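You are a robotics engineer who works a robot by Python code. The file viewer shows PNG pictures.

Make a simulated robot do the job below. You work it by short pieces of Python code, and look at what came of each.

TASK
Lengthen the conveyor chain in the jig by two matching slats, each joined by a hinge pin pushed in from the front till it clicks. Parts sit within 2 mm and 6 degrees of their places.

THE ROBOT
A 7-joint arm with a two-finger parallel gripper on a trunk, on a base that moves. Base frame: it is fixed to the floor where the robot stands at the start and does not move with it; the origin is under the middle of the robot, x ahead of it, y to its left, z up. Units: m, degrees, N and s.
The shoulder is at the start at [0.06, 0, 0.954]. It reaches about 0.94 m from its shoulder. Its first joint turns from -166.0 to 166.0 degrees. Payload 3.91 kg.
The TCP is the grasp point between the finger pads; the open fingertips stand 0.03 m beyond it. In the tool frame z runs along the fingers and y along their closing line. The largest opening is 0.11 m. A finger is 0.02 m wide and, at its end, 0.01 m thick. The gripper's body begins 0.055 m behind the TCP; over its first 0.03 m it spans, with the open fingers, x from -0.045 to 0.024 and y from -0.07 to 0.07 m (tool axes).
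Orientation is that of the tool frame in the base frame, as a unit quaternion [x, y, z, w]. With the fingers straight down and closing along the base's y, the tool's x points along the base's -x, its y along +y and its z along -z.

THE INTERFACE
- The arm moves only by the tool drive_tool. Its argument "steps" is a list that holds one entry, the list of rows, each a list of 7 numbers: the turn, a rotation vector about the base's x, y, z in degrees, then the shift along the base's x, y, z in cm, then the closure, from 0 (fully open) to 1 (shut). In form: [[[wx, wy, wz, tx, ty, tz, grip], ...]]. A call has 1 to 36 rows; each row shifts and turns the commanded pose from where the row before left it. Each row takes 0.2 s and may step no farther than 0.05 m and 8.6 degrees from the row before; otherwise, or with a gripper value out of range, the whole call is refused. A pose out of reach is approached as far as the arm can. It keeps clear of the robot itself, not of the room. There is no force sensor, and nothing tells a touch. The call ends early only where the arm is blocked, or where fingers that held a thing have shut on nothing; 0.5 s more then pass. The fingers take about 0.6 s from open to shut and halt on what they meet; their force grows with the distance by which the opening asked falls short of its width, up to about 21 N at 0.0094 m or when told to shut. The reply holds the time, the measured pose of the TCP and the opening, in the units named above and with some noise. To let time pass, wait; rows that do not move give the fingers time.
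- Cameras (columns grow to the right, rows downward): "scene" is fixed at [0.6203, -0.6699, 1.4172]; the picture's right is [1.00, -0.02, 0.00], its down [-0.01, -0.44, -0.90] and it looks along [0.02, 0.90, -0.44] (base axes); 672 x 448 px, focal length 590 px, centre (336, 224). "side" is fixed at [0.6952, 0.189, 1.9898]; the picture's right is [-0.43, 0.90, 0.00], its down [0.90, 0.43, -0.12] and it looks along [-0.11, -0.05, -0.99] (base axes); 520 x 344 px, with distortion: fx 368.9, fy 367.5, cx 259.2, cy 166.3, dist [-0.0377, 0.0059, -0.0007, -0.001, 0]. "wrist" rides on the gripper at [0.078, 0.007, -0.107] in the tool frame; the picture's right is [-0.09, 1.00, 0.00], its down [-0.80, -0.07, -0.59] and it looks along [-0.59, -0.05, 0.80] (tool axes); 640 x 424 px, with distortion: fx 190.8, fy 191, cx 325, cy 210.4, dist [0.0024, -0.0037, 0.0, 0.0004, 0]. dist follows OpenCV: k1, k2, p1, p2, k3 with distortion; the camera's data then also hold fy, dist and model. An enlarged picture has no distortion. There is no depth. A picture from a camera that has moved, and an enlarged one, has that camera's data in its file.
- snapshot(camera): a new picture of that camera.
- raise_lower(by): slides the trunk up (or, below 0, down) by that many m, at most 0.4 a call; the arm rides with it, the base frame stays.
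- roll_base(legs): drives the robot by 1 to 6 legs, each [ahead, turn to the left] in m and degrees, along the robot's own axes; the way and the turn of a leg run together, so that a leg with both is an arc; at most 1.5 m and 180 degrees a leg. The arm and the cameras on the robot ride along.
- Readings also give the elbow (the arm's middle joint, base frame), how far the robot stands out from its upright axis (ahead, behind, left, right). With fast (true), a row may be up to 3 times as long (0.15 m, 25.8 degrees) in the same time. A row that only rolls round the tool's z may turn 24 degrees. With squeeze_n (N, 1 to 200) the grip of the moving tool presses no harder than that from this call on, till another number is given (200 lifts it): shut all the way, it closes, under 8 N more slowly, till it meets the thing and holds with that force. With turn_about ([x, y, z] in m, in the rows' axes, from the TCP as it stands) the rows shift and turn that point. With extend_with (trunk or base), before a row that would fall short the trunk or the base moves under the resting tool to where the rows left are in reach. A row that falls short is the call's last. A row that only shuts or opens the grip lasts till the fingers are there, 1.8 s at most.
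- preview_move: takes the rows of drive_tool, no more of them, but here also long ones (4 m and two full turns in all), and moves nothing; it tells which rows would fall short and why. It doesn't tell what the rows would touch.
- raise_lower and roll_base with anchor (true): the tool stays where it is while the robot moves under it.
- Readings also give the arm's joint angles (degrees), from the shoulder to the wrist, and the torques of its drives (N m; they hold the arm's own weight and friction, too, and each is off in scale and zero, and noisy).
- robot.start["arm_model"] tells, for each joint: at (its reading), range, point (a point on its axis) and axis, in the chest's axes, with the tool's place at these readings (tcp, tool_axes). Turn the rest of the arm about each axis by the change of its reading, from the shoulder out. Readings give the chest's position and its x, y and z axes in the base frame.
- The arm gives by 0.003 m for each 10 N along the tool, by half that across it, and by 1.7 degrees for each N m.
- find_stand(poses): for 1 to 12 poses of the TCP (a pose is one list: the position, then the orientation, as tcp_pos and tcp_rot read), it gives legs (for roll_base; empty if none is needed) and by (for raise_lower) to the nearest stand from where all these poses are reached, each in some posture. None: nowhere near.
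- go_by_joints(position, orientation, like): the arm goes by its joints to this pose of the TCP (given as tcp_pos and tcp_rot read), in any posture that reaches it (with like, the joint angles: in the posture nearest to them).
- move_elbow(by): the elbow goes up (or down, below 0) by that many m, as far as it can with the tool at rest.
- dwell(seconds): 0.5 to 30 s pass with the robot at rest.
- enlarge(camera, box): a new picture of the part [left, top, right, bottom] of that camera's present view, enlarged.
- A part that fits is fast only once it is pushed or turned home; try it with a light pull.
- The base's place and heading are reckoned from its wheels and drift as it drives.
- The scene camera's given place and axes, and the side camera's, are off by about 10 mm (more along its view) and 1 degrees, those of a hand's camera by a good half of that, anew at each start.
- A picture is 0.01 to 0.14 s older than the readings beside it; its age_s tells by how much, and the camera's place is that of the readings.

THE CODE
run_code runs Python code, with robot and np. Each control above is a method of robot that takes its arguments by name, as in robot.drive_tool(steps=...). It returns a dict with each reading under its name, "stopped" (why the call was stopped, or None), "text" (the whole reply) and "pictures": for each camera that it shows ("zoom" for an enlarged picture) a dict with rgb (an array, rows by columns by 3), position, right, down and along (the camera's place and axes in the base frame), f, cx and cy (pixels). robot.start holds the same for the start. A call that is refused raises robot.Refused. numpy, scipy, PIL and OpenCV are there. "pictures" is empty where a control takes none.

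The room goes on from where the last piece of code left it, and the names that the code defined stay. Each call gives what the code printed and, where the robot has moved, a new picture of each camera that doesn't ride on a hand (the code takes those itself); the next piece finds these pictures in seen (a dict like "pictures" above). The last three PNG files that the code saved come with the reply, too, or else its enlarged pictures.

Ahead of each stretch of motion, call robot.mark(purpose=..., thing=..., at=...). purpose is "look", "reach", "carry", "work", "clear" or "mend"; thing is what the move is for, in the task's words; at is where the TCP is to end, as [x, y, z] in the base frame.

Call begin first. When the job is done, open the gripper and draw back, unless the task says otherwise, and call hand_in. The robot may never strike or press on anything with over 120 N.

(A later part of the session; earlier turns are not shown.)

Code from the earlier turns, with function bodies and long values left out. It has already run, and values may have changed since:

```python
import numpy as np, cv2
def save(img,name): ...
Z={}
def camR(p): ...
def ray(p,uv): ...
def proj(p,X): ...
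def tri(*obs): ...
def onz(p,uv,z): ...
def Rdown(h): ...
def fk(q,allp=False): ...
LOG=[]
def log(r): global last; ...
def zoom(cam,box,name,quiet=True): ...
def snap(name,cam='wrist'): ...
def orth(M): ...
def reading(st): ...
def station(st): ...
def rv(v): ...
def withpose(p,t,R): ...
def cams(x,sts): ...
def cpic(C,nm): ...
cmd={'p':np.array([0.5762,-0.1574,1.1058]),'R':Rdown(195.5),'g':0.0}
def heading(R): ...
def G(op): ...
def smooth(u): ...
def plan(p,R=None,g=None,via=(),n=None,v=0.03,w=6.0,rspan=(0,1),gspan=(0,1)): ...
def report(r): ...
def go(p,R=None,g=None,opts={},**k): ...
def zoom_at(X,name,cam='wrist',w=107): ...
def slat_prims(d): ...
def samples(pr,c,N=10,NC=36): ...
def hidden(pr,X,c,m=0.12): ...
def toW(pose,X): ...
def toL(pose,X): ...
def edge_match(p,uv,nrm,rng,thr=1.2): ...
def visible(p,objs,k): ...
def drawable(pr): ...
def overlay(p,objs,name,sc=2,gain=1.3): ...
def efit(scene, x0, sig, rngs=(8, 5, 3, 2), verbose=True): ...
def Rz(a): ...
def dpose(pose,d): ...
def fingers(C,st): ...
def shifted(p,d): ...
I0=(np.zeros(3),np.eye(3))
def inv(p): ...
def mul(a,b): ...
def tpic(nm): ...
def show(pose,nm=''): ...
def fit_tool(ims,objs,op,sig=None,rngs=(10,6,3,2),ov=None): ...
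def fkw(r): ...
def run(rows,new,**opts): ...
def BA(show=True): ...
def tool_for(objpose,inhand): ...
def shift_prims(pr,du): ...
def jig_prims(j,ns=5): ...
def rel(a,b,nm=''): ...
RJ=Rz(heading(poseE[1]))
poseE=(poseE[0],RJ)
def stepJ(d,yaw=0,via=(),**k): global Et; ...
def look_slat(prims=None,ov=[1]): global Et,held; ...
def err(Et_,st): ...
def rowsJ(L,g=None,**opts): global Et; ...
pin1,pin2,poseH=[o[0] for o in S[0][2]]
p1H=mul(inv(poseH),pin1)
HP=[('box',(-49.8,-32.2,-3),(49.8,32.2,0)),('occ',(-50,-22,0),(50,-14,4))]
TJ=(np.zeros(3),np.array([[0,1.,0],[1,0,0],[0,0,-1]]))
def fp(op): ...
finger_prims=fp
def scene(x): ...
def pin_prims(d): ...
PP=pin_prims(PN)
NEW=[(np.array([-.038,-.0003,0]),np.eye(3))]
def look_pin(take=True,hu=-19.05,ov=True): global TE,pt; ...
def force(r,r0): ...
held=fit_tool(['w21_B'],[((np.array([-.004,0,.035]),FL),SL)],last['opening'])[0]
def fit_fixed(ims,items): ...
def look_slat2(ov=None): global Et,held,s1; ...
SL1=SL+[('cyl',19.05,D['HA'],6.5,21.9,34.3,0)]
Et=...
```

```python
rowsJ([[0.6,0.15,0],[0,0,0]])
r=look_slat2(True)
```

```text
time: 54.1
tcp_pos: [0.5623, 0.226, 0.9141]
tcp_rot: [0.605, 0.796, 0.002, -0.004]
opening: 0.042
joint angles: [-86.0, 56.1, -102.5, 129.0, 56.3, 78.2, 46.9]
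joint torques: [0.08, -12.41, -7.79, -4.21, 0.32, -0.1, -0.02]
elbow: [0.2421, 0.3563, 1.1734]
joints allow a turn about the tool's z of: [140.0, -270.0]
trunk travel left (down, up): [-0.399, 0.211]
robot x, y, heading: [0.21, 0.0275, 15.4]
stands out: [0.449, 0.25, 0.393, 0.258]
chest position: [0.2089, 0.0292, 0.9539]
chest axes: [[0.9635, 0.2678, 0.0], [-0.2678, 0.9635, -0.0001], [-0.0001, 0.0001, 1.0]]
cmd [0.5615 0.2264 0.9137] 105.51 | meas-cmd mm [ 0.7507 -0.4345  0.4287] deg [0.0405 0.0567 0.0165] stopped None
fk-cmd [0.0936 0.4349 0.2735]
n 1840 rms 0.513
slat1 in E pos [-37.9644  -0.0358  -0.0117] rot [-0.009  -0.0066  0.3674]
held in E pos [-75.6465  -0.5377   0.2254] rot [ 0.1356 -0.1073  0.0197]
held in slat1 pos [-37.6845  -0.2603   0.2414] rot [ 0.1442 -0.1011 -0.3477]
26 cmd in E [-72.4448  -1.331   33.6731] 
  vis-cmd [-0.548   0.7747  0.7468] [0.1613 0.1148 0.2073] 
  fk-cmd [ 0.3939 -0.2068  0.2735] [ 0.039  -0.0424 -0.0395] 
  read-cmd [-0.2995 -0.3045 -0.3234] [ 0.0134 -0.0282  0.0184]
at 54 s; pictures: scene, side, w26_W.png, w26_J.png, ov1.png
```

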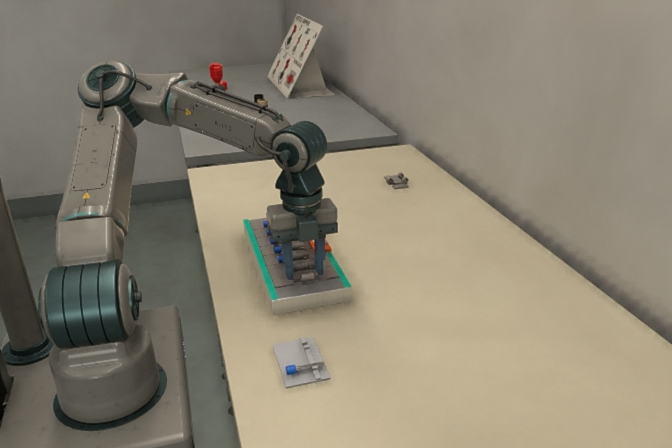

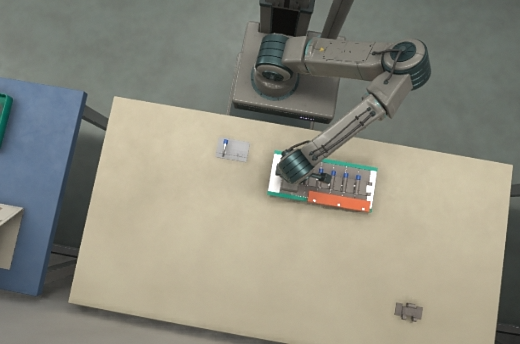

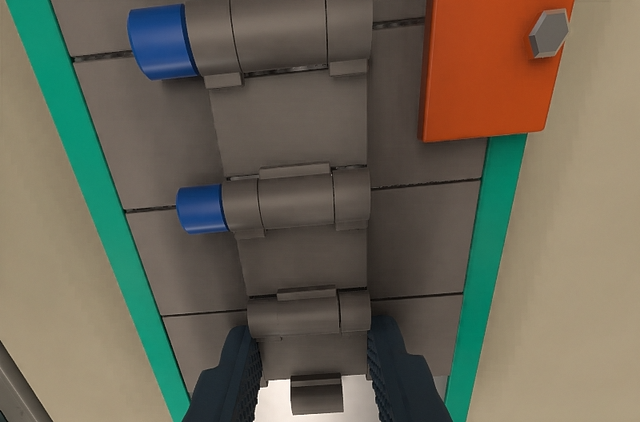

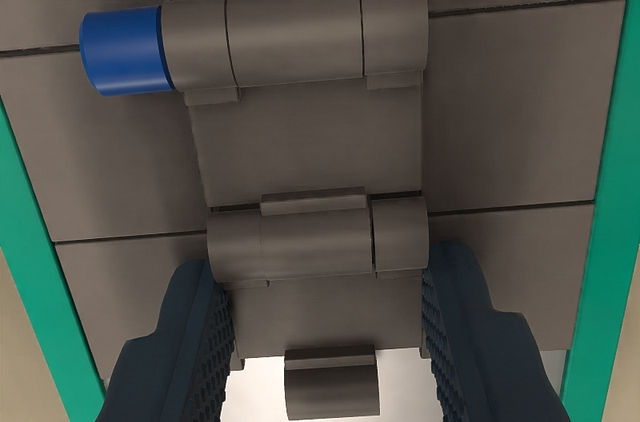

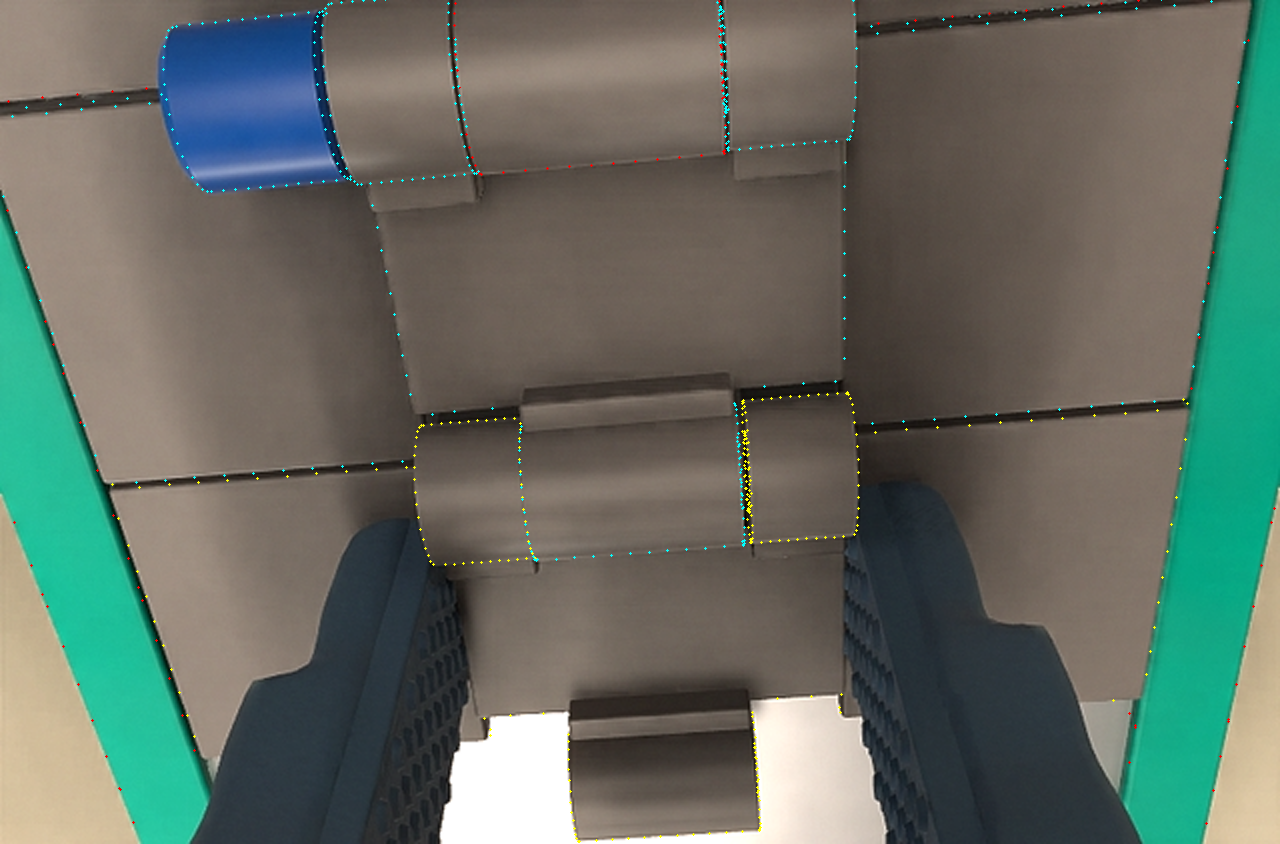

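```python
s2=mul(inv(Et),held); s2=(s2[0]*[1,1,0],np.eye(3))
gp=toW(pin1,[0,13,25.5]); hv=gp+[0,0,0.018]; sv=dict(cmd); cmd['p']=cmd['p']+[0,0,0.03]; cmd['g']=G(0.054); p0=cmd['p']
rows,new=plan(hv,Rdown(195.7),G(0.034),via=[p0+[0,-0.01,0.025],hv+[0,0.03,0.055],hv+[0,0,0.015]],n=19,rspan=(0.02,0.92),gspan=(0.2,0.8))
rows+=[[0,0,0,0,0,0,new['g']]]; cmd.update(sv)
t=robot.preview_move(steps=[[[0,0,0,0,0,3,0.5]]+rows+[[0,0,0,0,0,-2,0.7]]])['text']; print(t)
if t.startswith('every'):
    robot.mark(purpose='clear',thing='second matching slat',at=[float(v) for v in p0])
    rowsJ([[0,0,0,G(0.054)],[0,0,3],[0,0,9],[0,0,11],[0,0,7]])
    robot.mark(purpose='reach',thing='second hinge pin',at=[float(v) for v in gp])
    run(rows,new); n=len(LOG)
    zoom_at(toW(poseE,[-45,0,10]),'t28_J','side',w=66)
    zoom_at(toW(poseH,[0,0,0]),'w28_H',w=200); zoom_at(toW(pin1,[0,-10,0]),'w28_P',w=107)
    H28=mul(inv(station(n)),poseH)
    HP2=HP+[('line',(-49.8,32.2,0),(49.8,32.2,0),30),('line',(-49.8,32.2,0),(-49.8,-10,0),20),('line',(49.8,32.2,0),(49.8,-10,0),20),('line',(-49.8,-32.2,0),(49.8,-32.2,0),30)]
    def scene(x):
        H=dpose(H28,x[:6]); o=[(mul(H,dpose(p1H,x[6:12])),PP),(H,HP2),(I0,finger_prims(last['opening']-.002))]
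        return [(nm,tpic(nm),o) for nm in('w28_H','w28_P')]
    x,sd=efit(scene,np.zeros(12),[2,2,2,.2,.2,1]+[.2,.2,.1,.2,.01,.5],rngs=(10,6,3,2)); print(x.reshape(-1,6),sd[:6])
    S=scene(x); pt=S[0][2][0][0]; rel(TJ,pt,'pin shoulder from TCP'); rel(TJ,S[0][2][1][0],'holder'); overlay(S[0][1],S[0][2],'ov0'); save(Z['t28_J']['rgb'],'t28.png')
```

```text
every row is in reach
time: 55.7
tcp_pos: [0.562, 0.2269, 0.9428]
tcp_rot: [0.604, 0.797, 0.002, -0.005]
opening: 0.0539
joint angles: [-87.1, 55.2, -106.6, 126.5, 53.1, 81.7, 48.1]
joint torques: [1.0, -12.22, -7.22, -4.76, 0.01, 0.06, 0.1]
elbow: [0.2343, 0.351, 1.1784]
joints allow a turn about the tool's z of: [140.0, -270.0]
trunk travel left (down, up): [-0.399, 0.211]
robot x, y, heading: [0.21, 0.0275, 15.4]
stands out: [0.449, 0.25, 0.389, 0.258]
chest position: [0.209, 0.0293, 0.954]
chest axes: [[0.9635, 0.2678, -0.0001], [-0.2678, 0.9635, -0.0002], [0.0, 0.0002, 1.0]]
cmd [0.5615 0.2264 0.9437] 105.51 | meas-cmd mm [ 0.4507  0.4655 -0.8713] deg [0.11   0.1473 0.1773] stopped None
fk-cmd [-0.216   0.353   0.4124]
time: 59.9
tcp_pos: [0.5421, 0.0024, 0.9036]
tcp_rot: [-0.137, 0.991, -0.002, 0.0]
opening: 0.035
joint angles: [-86.1, 10.9, -115.6, 140.5, 13.7, 45.1, -39.8]
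joint torques: [0.18, 1.39, -1.69, -5.8, 0.1, 0.05, 0.03]
elbow: [0.2883, 0.1073, 1.3306]
joints allow a turn about the tool's z of: [280.0, -140.0]
trunk travel left (down, up): [-0.399, 0.211]
robot x, y, heading: [0.21, 0.0275, 15.4]
stands out: [0.374, 0.25, 0.258, 0.258]
chest position: [0.2091, 0.029, 0.954]
chest axes: [[0.9635, 0.2678, -0.0001], [-0.2678, 0.9635, 0.0001], [0.0001, 0.0, 1.0]]
cmd [0.5417 0.0018 0.9031] 195.7 | meas-cmd mm [0.392  0.6116 0.456 ] deg [-0.2269 -0.0313  0.0418] stopped None
fk-cmd [0.1542 0.6438 0.5175]
n 541 rms 0.588
[[ 0.1799 -0.414   0.1262 -0.5217  0.15   -0.1012]
 [ 0.1292 -0.3676  0.0044  0.0565 -0.     -0.2373]] [0.048  0.0671 0.1049 0.0879 0.1332 0.0846]
pin shoulder from TCP pos [  0.689  -12.9534 -43.8173] rot [-0.2402 -0.1138 -0.1663]
holder pos [ 25.43   -25.3071 -50.5681] rot [-0.5524 -0.2216 -0.3717]
at 60 s; pictures: scene, side, w28_P.png, ov0.png, t28.png
```

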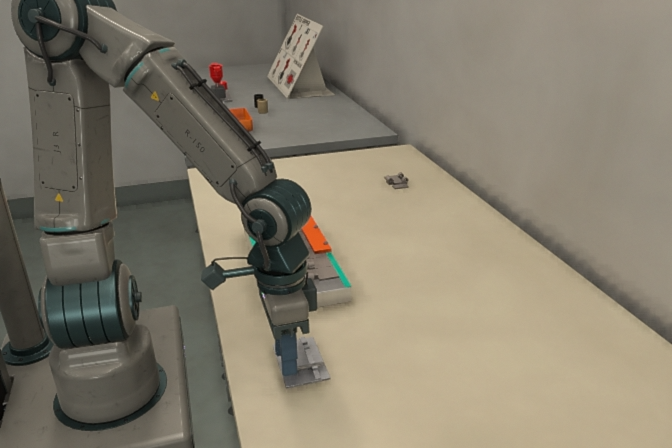

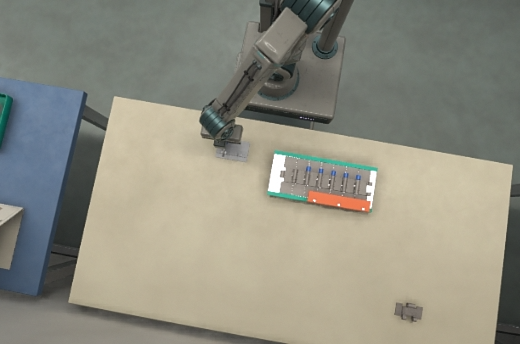

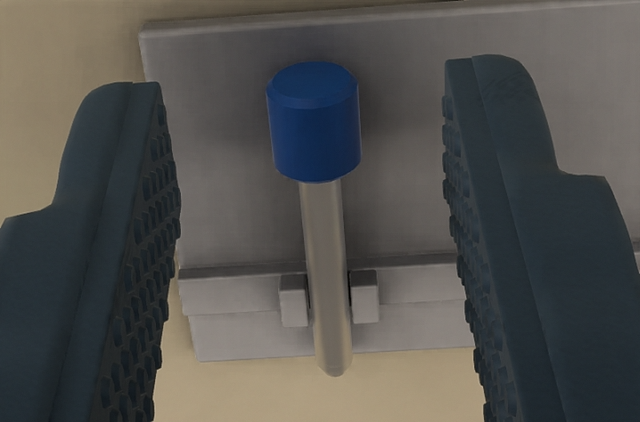

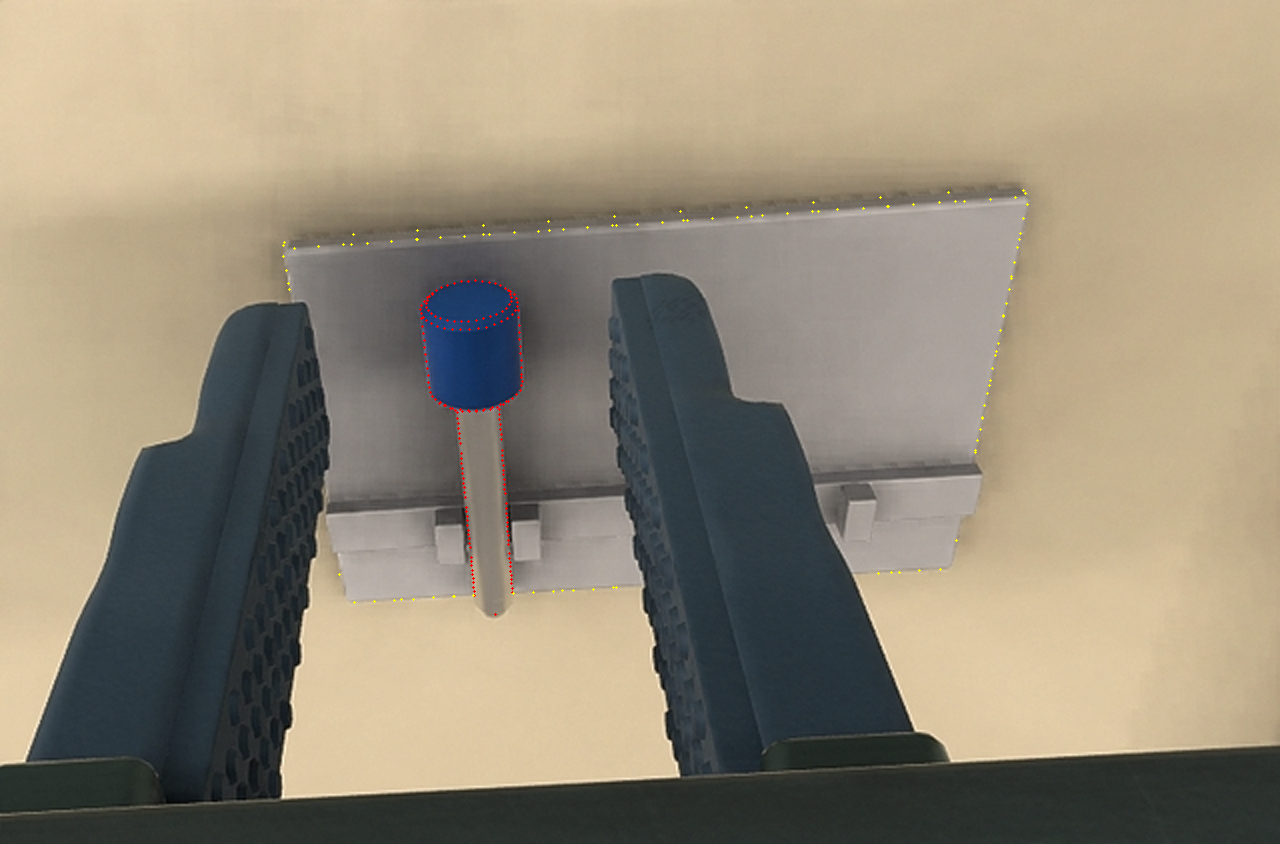

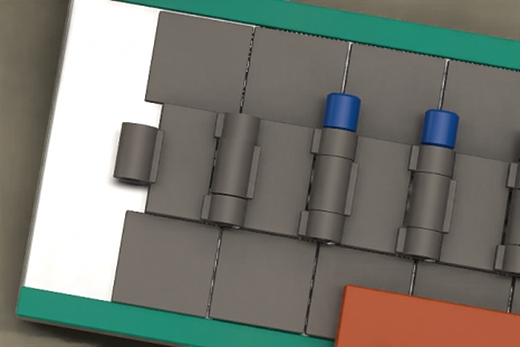

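```python
rows,new=plan(cmd['p']+RJ@np.array([0.65,0.1,-18.1])/1000,g=G(0.021),n=5)
rows+=[[0,0,0,0,0,0,new['g']],[0,0,0,0,0,0,1.0]]; new['g']=1.0
run(rows,new); zoom('wrist',[273,186,380,257],'w29_T')
if 0.0105<last['opening']<0.0135:
    pre=toW(poseE,[-56.5,80,35.8]); p0=cmd['p']
    rows,new=plan(pre,Rdown(195.3),via=[p0+[0,0,0.03],p0+RJ@np.array([.015,0.002,0.06]),toW(poseE,[-73,88,55])],n=16)
    rows+=[[0,0,0,0,0,0,1.0]]
    t=robot.preview_move(steps=[rows])['text']; print(t)
    if t.startswith('every'):
        robot.mark(purpose='carry',thing='second hinge pin',at=[float(v) for v in pre]); run(rows,new)
        NEW.append(s2); EXTRA=shift_prims(SL1,-38.0)
        pt=mul(TJ,(np.array([0,-.0127,-.0252]),rv(np.radians([-.4,0,0]))))
        pe=look_pin(hu=-57)
```

```text
time: 61.6
tcp_pos: [0.541, 0.0026, 0.8863]
tcp_rot: [-0.138, 0.99, 0.001, -0.001]
opening: 0.012
joint angles: [-82.5, 6.3, -109.7, 142.2, 9.1, 40.4, -34.5]
joint torques: [0.34, 1.82, -0.59, -5.39, 0.22, 0.16, 0.04]
elbow: [0.2964, 0.0786, 1.3321]
joints allow a turn about the tool's z of: [280.0, -140.0]
trunk travel left (down, up): [-0.399, 0.211]
robot x, y, heading: [0.21, 0.0275, 15.4]
stands out: [0.373, 0.25, 0.258, 0.258]
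chest position: [0.209, 0.0291, 0.954]
chest axes: [[0.9635, 0.2677, 0.0], [-0.2677, 0.9635, 0.0], [0.0, 0.0, 1.0]]
cmd [0.5414 0.0024 0.885 ] 195.7 | meas-cmd mm [-0.4373  0.2122  1.256 ] deg [0.0979 0.1292 0.1711] stopped None
fk-cmd [-0.9407  0.6503 -0.3211]
every row is in reach
time: 65.1
tcp_pos: [0.478, 0.2201, 0.9159]
tcp_rot: [-0.133, 0.991, -0.002, -0.001]
opening: 0.012
joint angles: [-111.6, 40.1, -109.7, 140.0, 42.4, 63.5, -25.5]
joint torques: [0.62, -7.76, -5.5, -5.23, 0.1, -0.09, 0.02]
elbow: [0.1513, 0.2543, 1.2519]
joints allow a turn about the tool's z of: [230.0, -190.0]
trunk travel left (down, up): [-0.399, 0.211]
robot x, y, heading: [0.21, 0.0275, 15.4]
stands out: [0.365, 0.25, 0.312, 0.258]
chest position: [0.2092, 0.0287, 0.9531]
chest axes: [[0.9635, 0.2678, 0.0], [-0.2678, 0.9635, -0.0002], [-0.0001, 0.0002, 1.0]]
cmd [0.4789 0.22   0.9158] 195.3 | meas-cmd mm [-0.9219  0.122   0.1018] deg [-0.2424  0.0831 -0.0123] stopped None
fk-cmd [-1.0011  0.8148  0.2111]
n 1662 rms 0.64
pin in hand pos [  0.1538 -12.21   -24.5608] rot [ 1.4239 -0.0016 -0.4684]
pin in E pos [-56.6125  69.7541  11.9225] rot [ 1.429   0.3691 -0.762 ]
tip in E [-57.1824  27.1712  10.8619] sd [0.086  0.0788 0.1258 0.0558 0.089  0.0513 0.0236 0.0989 0.1188 0.1541 0.01   0.0646]
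slat pos [-75.7925  -0.4561   0.    ] rot [0.    0.    0.003]
scene shift [ 0.0674 -0.4459]
tcp in E [-56.5443  81.9616  36.4849] cmd [-56.5  80.   35.8] vis-cmd [-0.0443  1.9616  0.6849]
at 65 s; pictures: scene, side, s30_P.png, ov1.png, ov2.png
```

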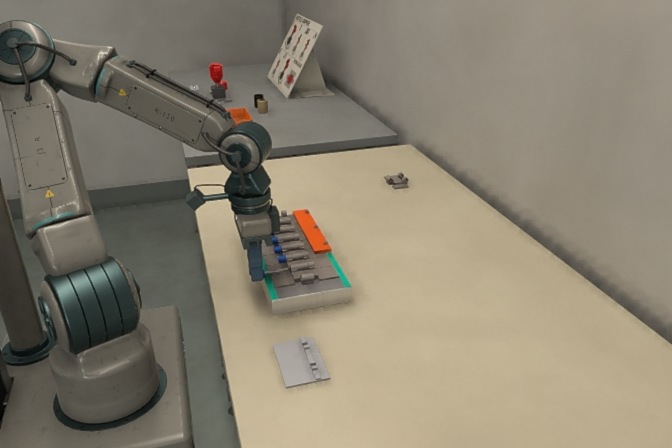

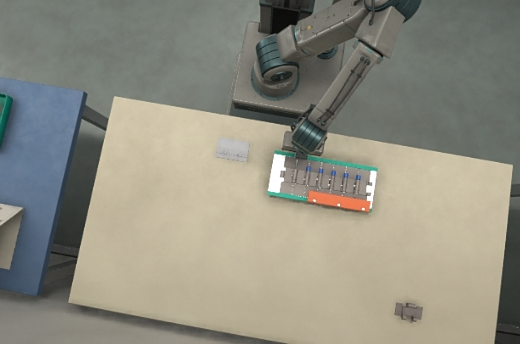

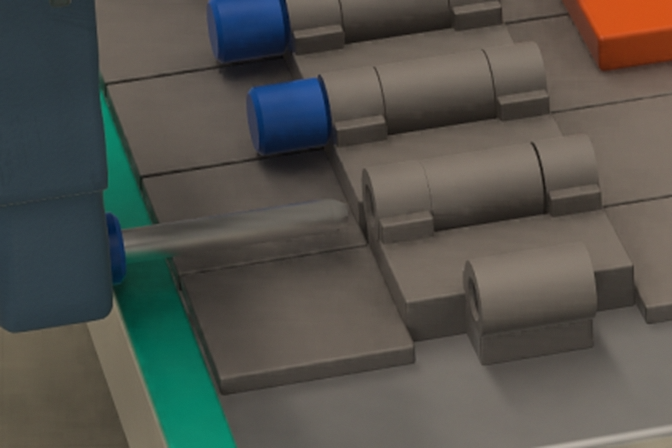

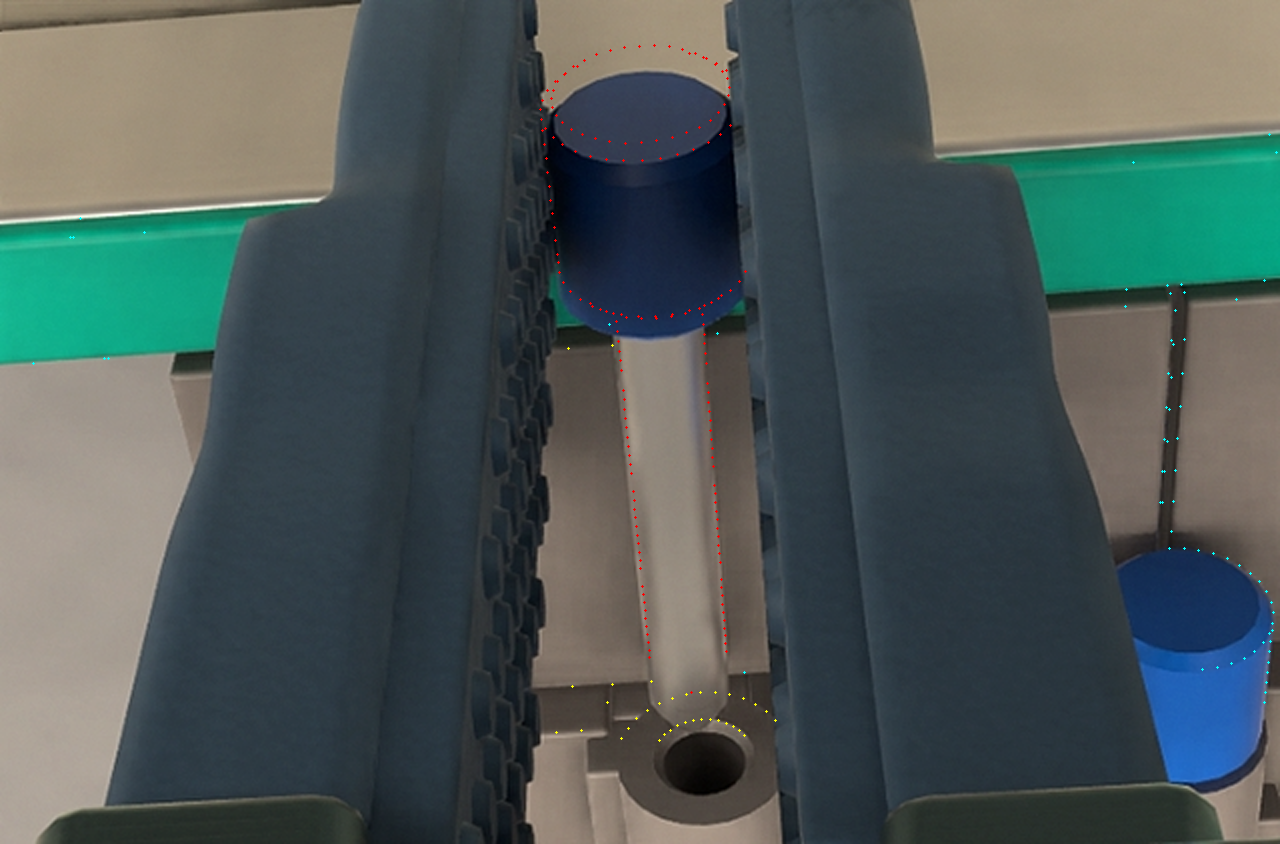

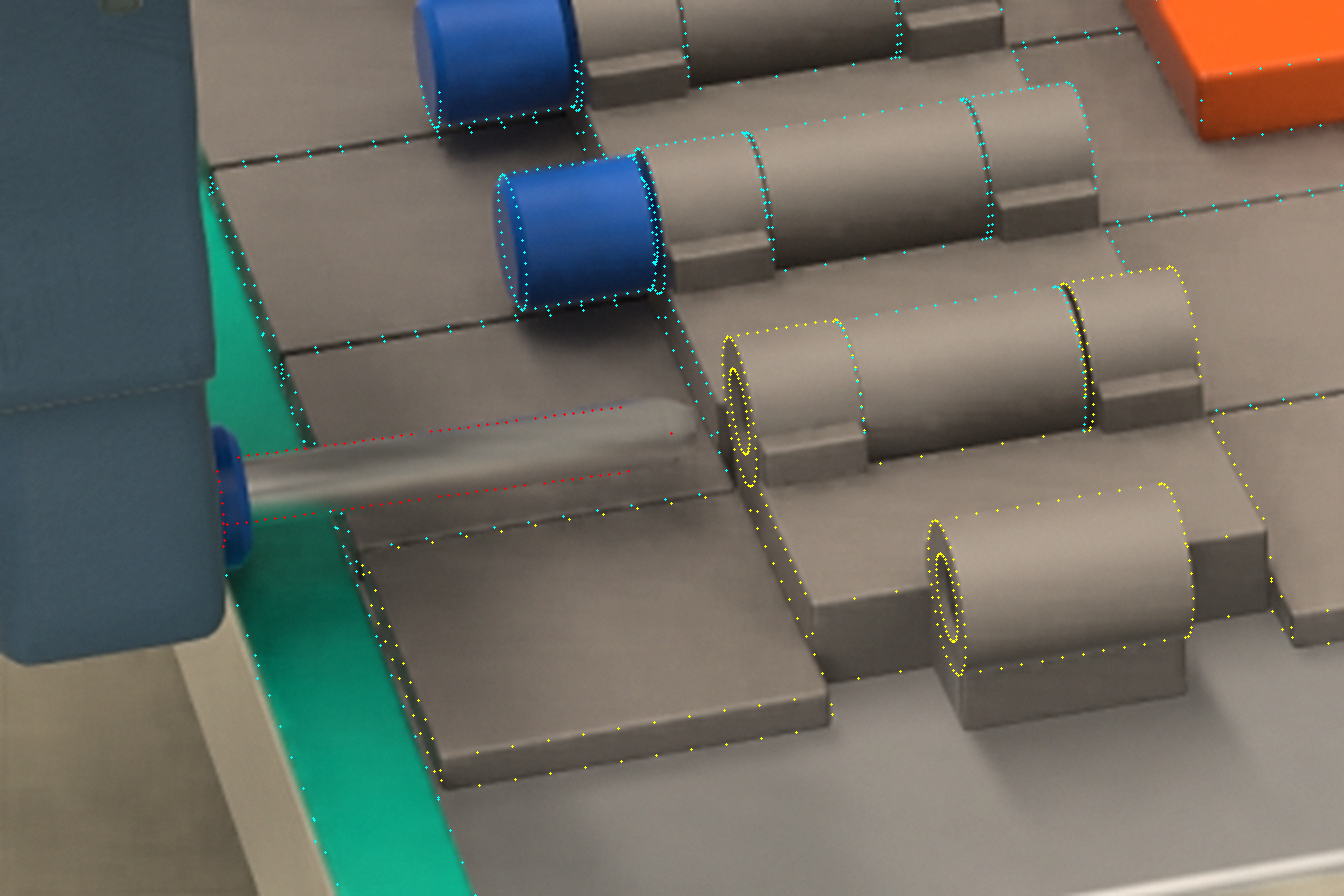

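```python
pt=mul(TJ,(np.array([0.0001,-.0143,-.0248]),rv(np.radians([0.5,0,-0.4]))))
pe=look_pin(take=False,hu=-57)
```

```text
n 1758 rms 0.622
pin in hand pos [  0.0235 -14.4907 -24.9068] rot [-0.5753  0.003  -0.2371]
pin in E pos [-56.7482  67.3455  11.5047] rot [-0.4898  0.3496 -0.5009]
tip in E [-57.1195  24.7487  11.87  ] sd [0.0787 0.0777 0.1212 0.0547 0.0854 0.0501 0.0212 0.081  0.1055 0.1385 0.01   0.0613]
slat pos [-75.7954  -0.4434   0.    ] rot [0.    0.    0.003]
scene shift [ 0.1235 -0.4822]
tcp in E [-56.5545  81.7984  36.4327] cmd [-56.5  80.   35.8] vis-cmd [-0.0545  1.7984  0.6327]
at 65 s; pictures: ov1.png, ov2.png
```

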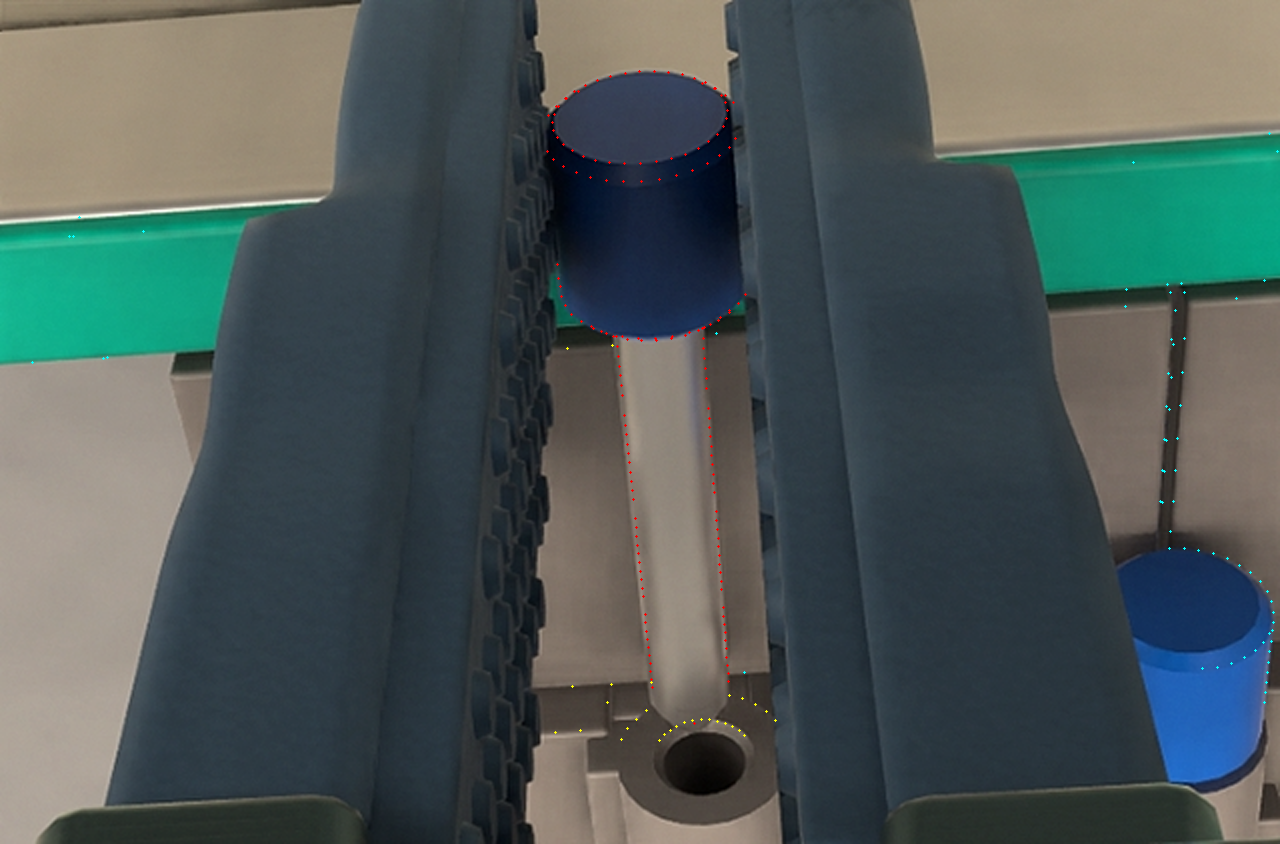

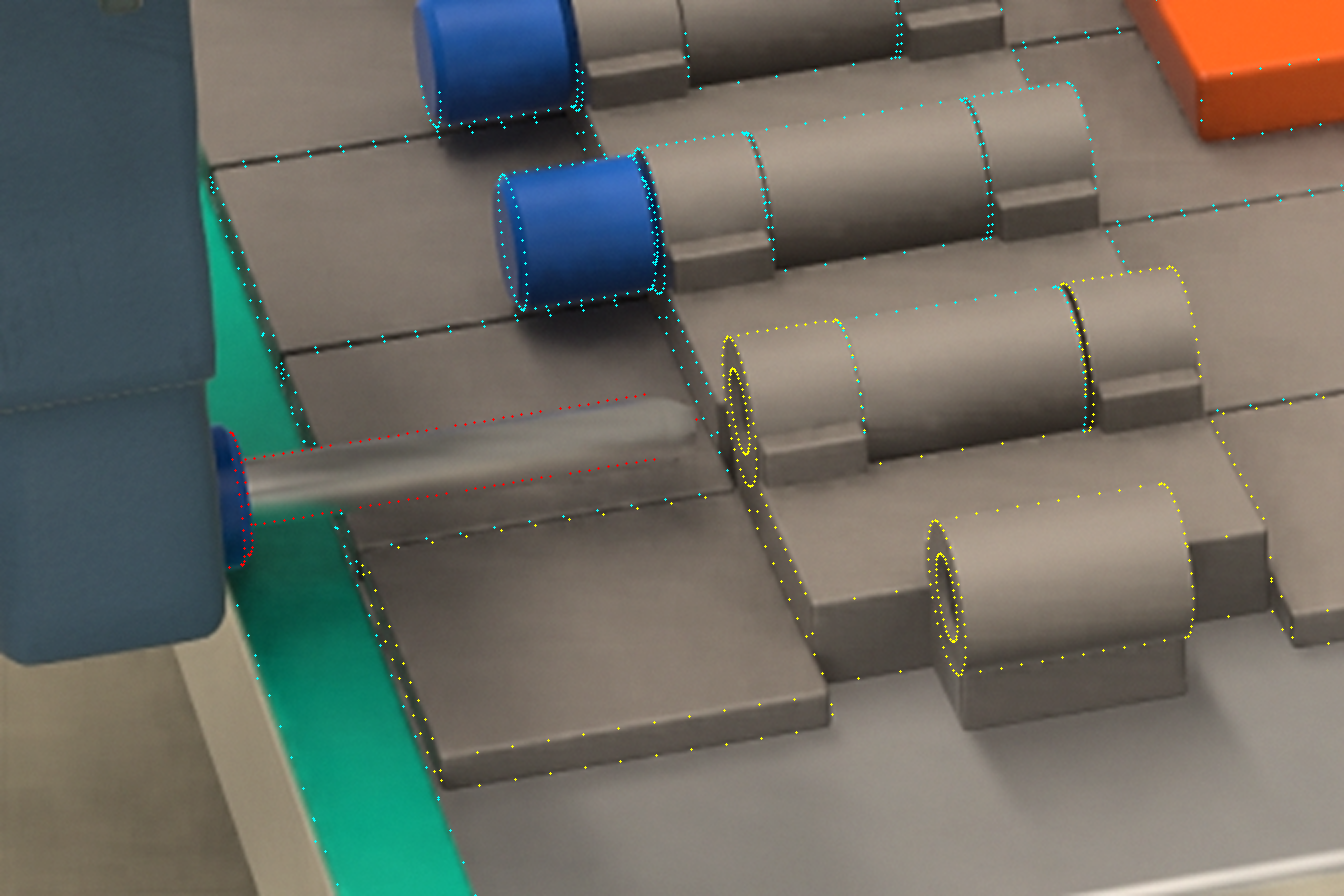

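```python
robot.mark(purpose='work',thing='second hinge pin',at=[float(v) for v in toW(poseE,[-56.9,35,36.6])])
ref0=last
rowsJ([[-0.05,-1.0,0.1,0,0,0.15],[-0.05,-2,0.05,0,0,0.1],[0,-2.5,0],[0,-3,0],[0,-3,0],[0,-3,0],[0,-3.5,0],[0,-3,0]])
F=force(last,ref0); print('F',F); ref=last; pe=look_pin(hu=-57,ov=False)
v=1000*pe[0][1]
if abs(F[1])<3.5 and v<47.8:
    tot=v-20.3+4.8; w=np.array([2.5,4,4.5,4.5,4,3,2.5,2,1.6,1.2,0.7]); w*=tot/w.sum()
    rowsJ([[0,-a,0] for a in w]+[[0,0,0]])
    print('F',force(last,ref)); pe=look_pin(hu=-57)
```

```text
time: 67.1
tcp_pos: [0.4979, 0.2254, 0.917]
tcp_rot: [-0.133, 0.991, -0.002, -0.002]
opening: 0.012
joint angles: [-106.7, 38.5, -105.6, 137.0, 42.2, 62.8, -25.4]
joint torques: [0.81, -7.92, -5.42, -5.97, 0.14, -0.35, 0.04]
elbow: [0.1732, 0.2605, 1.2555]
joints allow a turn about the tool's z of: [230.0, -190.0]
trunk travel left (down, up): [-0.399, 0.211]
robot x, y, heading: [0.21, 0.0275, 15.4]
stands out: [0.386, 0.25, 0.31, 0.258]
chest position: [0.2092, 0.0286, 0.9531]
chest axes: [[0.9635, 0.2679, 0.0001], [-0.2679, 0.9635, -0.0002], [-0.0001, 0.0001, 1.0]]
cmd [0.4992 0.2255 0.9159] 195.55 | meas-cmd mm [-1.2791 -0.1149  1.0518] deg [-0.2581  0.1961 -0.2623] stopped None
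fk-cmd [-0.6652  0.6692  0.6998]
F [-0.2038 -1.1407  0.4423]
n 1966 rms 0.6
pin in hand pos [  0.0047 -14.3188 -24.7988] rot [-0.0711 -0.0004 -0.7145]
pin in E pos [-56.9197  46.4565  11.9314] rot [ 0.1391  0.3674 -0.9523]
tip in E [-57.628    3.8625  11.8303] sd [0.0632 0.0543 0.0867 0.044  0.088  0.0367 0.0217 0.0652 0.083  0.1653 0.01   0.0857]
slat pos [-76.5325  -0.3249   0.    ] rot [ 0.      0.     -0.5372]
scene shift [ 0.4381 -0.3614]
tcp in E [-56.7064  60.6828  36.7825] cmd [-56.6   59.    35.95] vis-cmd [-0.1064  1.6828  0.8325]
time: 69.6
tcp_pos: [0.5241, 0.2321, 0.9175]
tcp_rot: [-0.133, 0.991, -0.003, -0.008]
opening: 0.012
joint angles: [-99.3, 37.2, -99.4, 132.6, 41.8, 63.0, -25.0]
joint torques: [2.24, -8.47, -6.51, -9.86, 1.17, -2.52, 0.04]
elbow: [0.2052, 0.2651, 1.261]
joints allow a turn about the tool's z of: [230.0, -190.0]
trunk travel left (down, up): [-0.399, 0.211]
robot x, y, heading: [0.2099, 0.0274, 15.4]
stands out: [0.416, 0.25, 0.309, 0.258]
chest position: [0.208, 0.0293, 0.9538]
chest axes: [[0.9634, 0.268, 0.0011], [-0.268, 0.9634, -0.0001], [-0.0011, -0.0002, 1.0]]
cmd [0.529  0.2338 0.9159] 195.55 | meas-cmd mm [-4.9011 -1.7189  1.5518] deg [-0.4647  0.8619 -0.2623] stopped None
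fk-cmd [-3.9154 -0.4853  0.4107]
F [  0.4739 -10.6885  -0.3577]
n 1990 rms 0.603
pin in hand pos [ -0.1123 -14.1043 -24.6083] rot [-0.3674  0.001  -1.3836]
pin in E pos [-57.177   20.1991  11.5116] rot [ 0.3357  0.4133 -1.6539]
tip in E [-58.4074 -22.3825  11.2665] sd [0.0442 0.0353 0.0583 0.0338 0.0643 0.0269 0.0527 0.0645 0.1006 0.2839 0.01   0.2528]
slat pos [-76.2688  -0.5347   0.    ] rot [ 0.   0.  -0.6]
scene shift [ 0.3611 -0.4036]
tcp in E [-56.825   33.9971  36.2907] cmd [-56.6     28.0435  35.95  ] vis-cmd [-0.225   5.9537  0.3407]
at 70 s; pictures: scene, side, s32_P.png, ov1.png, ov2.png
```

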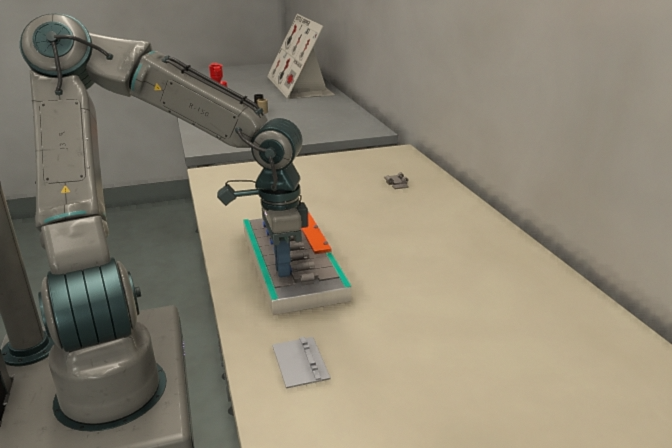

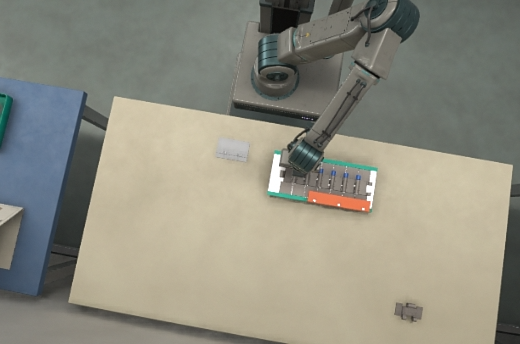

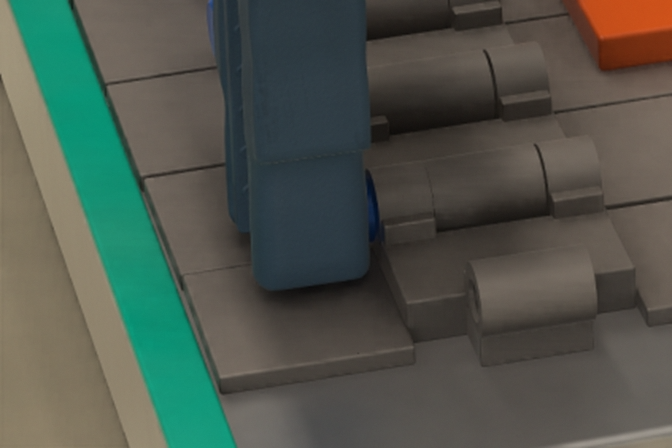

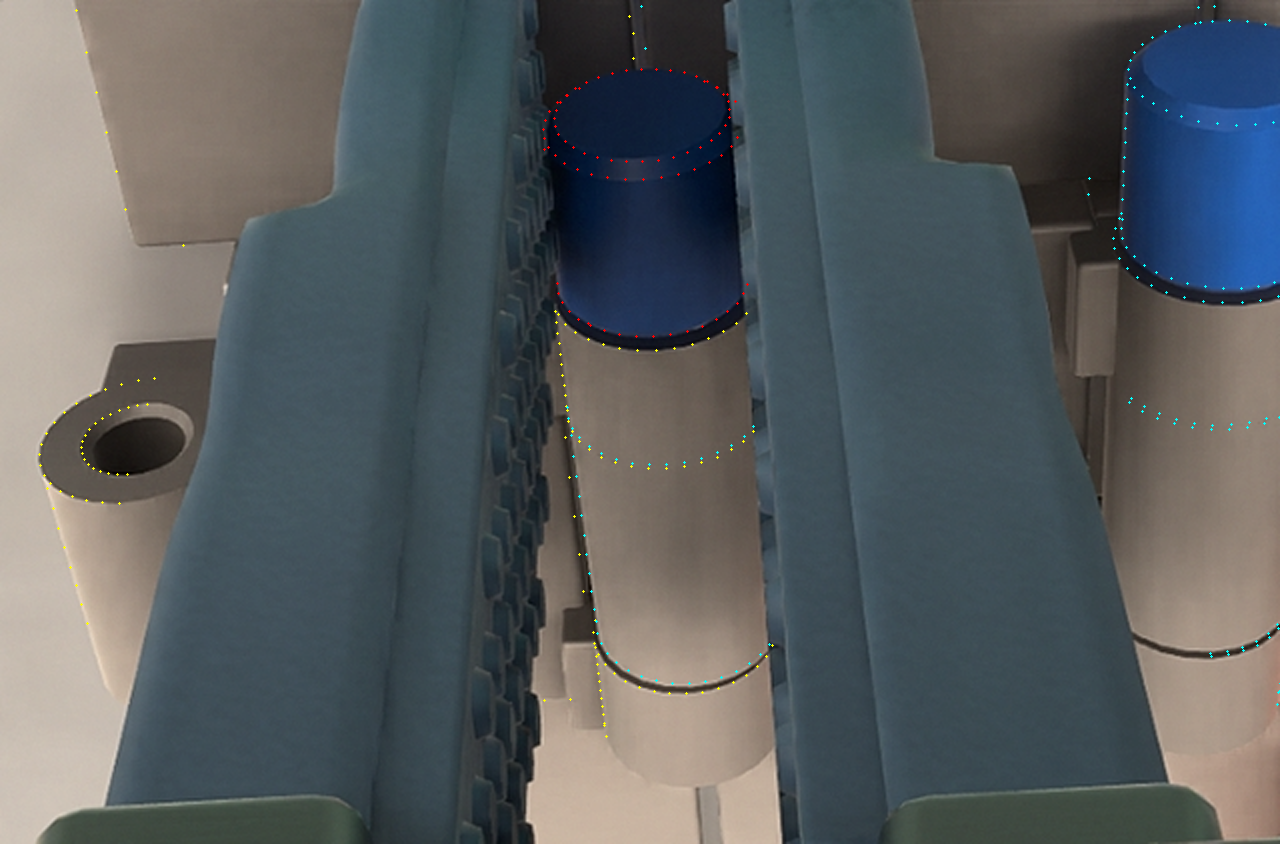

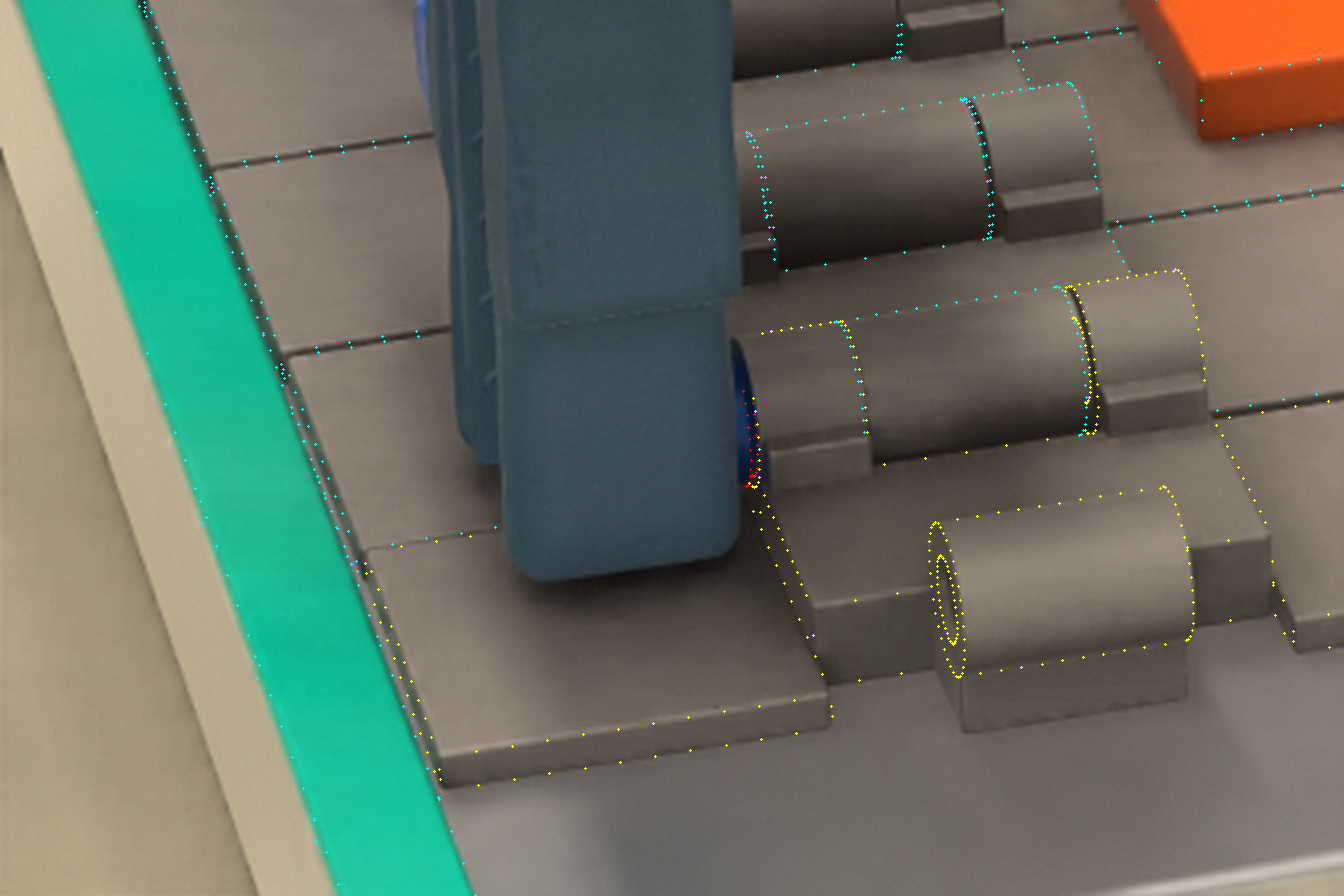

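```python
rowsJ([[0,2.5,0],[0,2.5,0],[0,1.7,0],[0,0.9,0],[0,0,0],[0,0,0]])
print('F',force(last,ref0)); pe=look_pin(hu=-57)
```

```text
time: 70.9
tcp_pos: [0.5226, 0.2314, 0.9166]
tcp_rot: [-0.134, 0.991, -0.001, 0.0]
opening: 0.0119
joint angles: [-101.0, 37.2, -100.8, 133.5, 42.1, 62.2, -25.2]
joint torques: [0.64, -7.67, -5.33, -4.74, -0.21, 0.45, 0.13]
elbow: [0.2017, 0.2613, 1.2612]
joints allow a turn about the tool's z of: [230.0, -190.0]
trunk travel left (down, up): [-0.399, 0.211]
robot x, y, heading: [0.2102, 0.0275, 15.4]
stands out: [0.411, 0.25, 0.308, 0.258]
chest position: [0.2098, 0.0295, 0.954]
chest axes: [[0.9635, 0.2676, -0.0002], [-0.2676, 0.9635, -0.0002], [0.0001, 0.0003, 1.0]]
cmd [0.5217 0.2318 0.9159] 195.55 | meas-cmd mm [ 0.9204 -0.3802  0.6518] deg [-0.1135 -0.0155 -0.1487] stopped None
fk-cmd [0.4535 0.8873 1.1513]
F [-0.3536  2.7633  1.5849]
n 1985 rms 0.608
pin in hand pos [ -0.1081 -14.3932 -25.1674] rot [-0.0251 -0.0024 -1.1656]
pin in E pos [-57.3981  20.4422  11.1129] rot [-0.1344  0.1477 -1.2628]
tip in E [-58.3368 -22.1473  11.2141] sd [0.0466 0.0336 0.0604 0.0318 0.0643 0.0275 0.0593 0.0977 0.1547 0.3742 0.01   0.2855]
slat pos [-76.2369   0.0368   0.    ] rot [ 0.      0.     -0.1081]
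scene shift [-1.8029 -0.3518]
tcp in E [-57.1991  34.8825  36.2528] cmd [-56.6     35.6435  35.95  ] vis-cmd [-0.5991 -0.761   0.3028]
at 71 s; pictures: scene, side, s33_P.png, ov1.png, ov2.png
```

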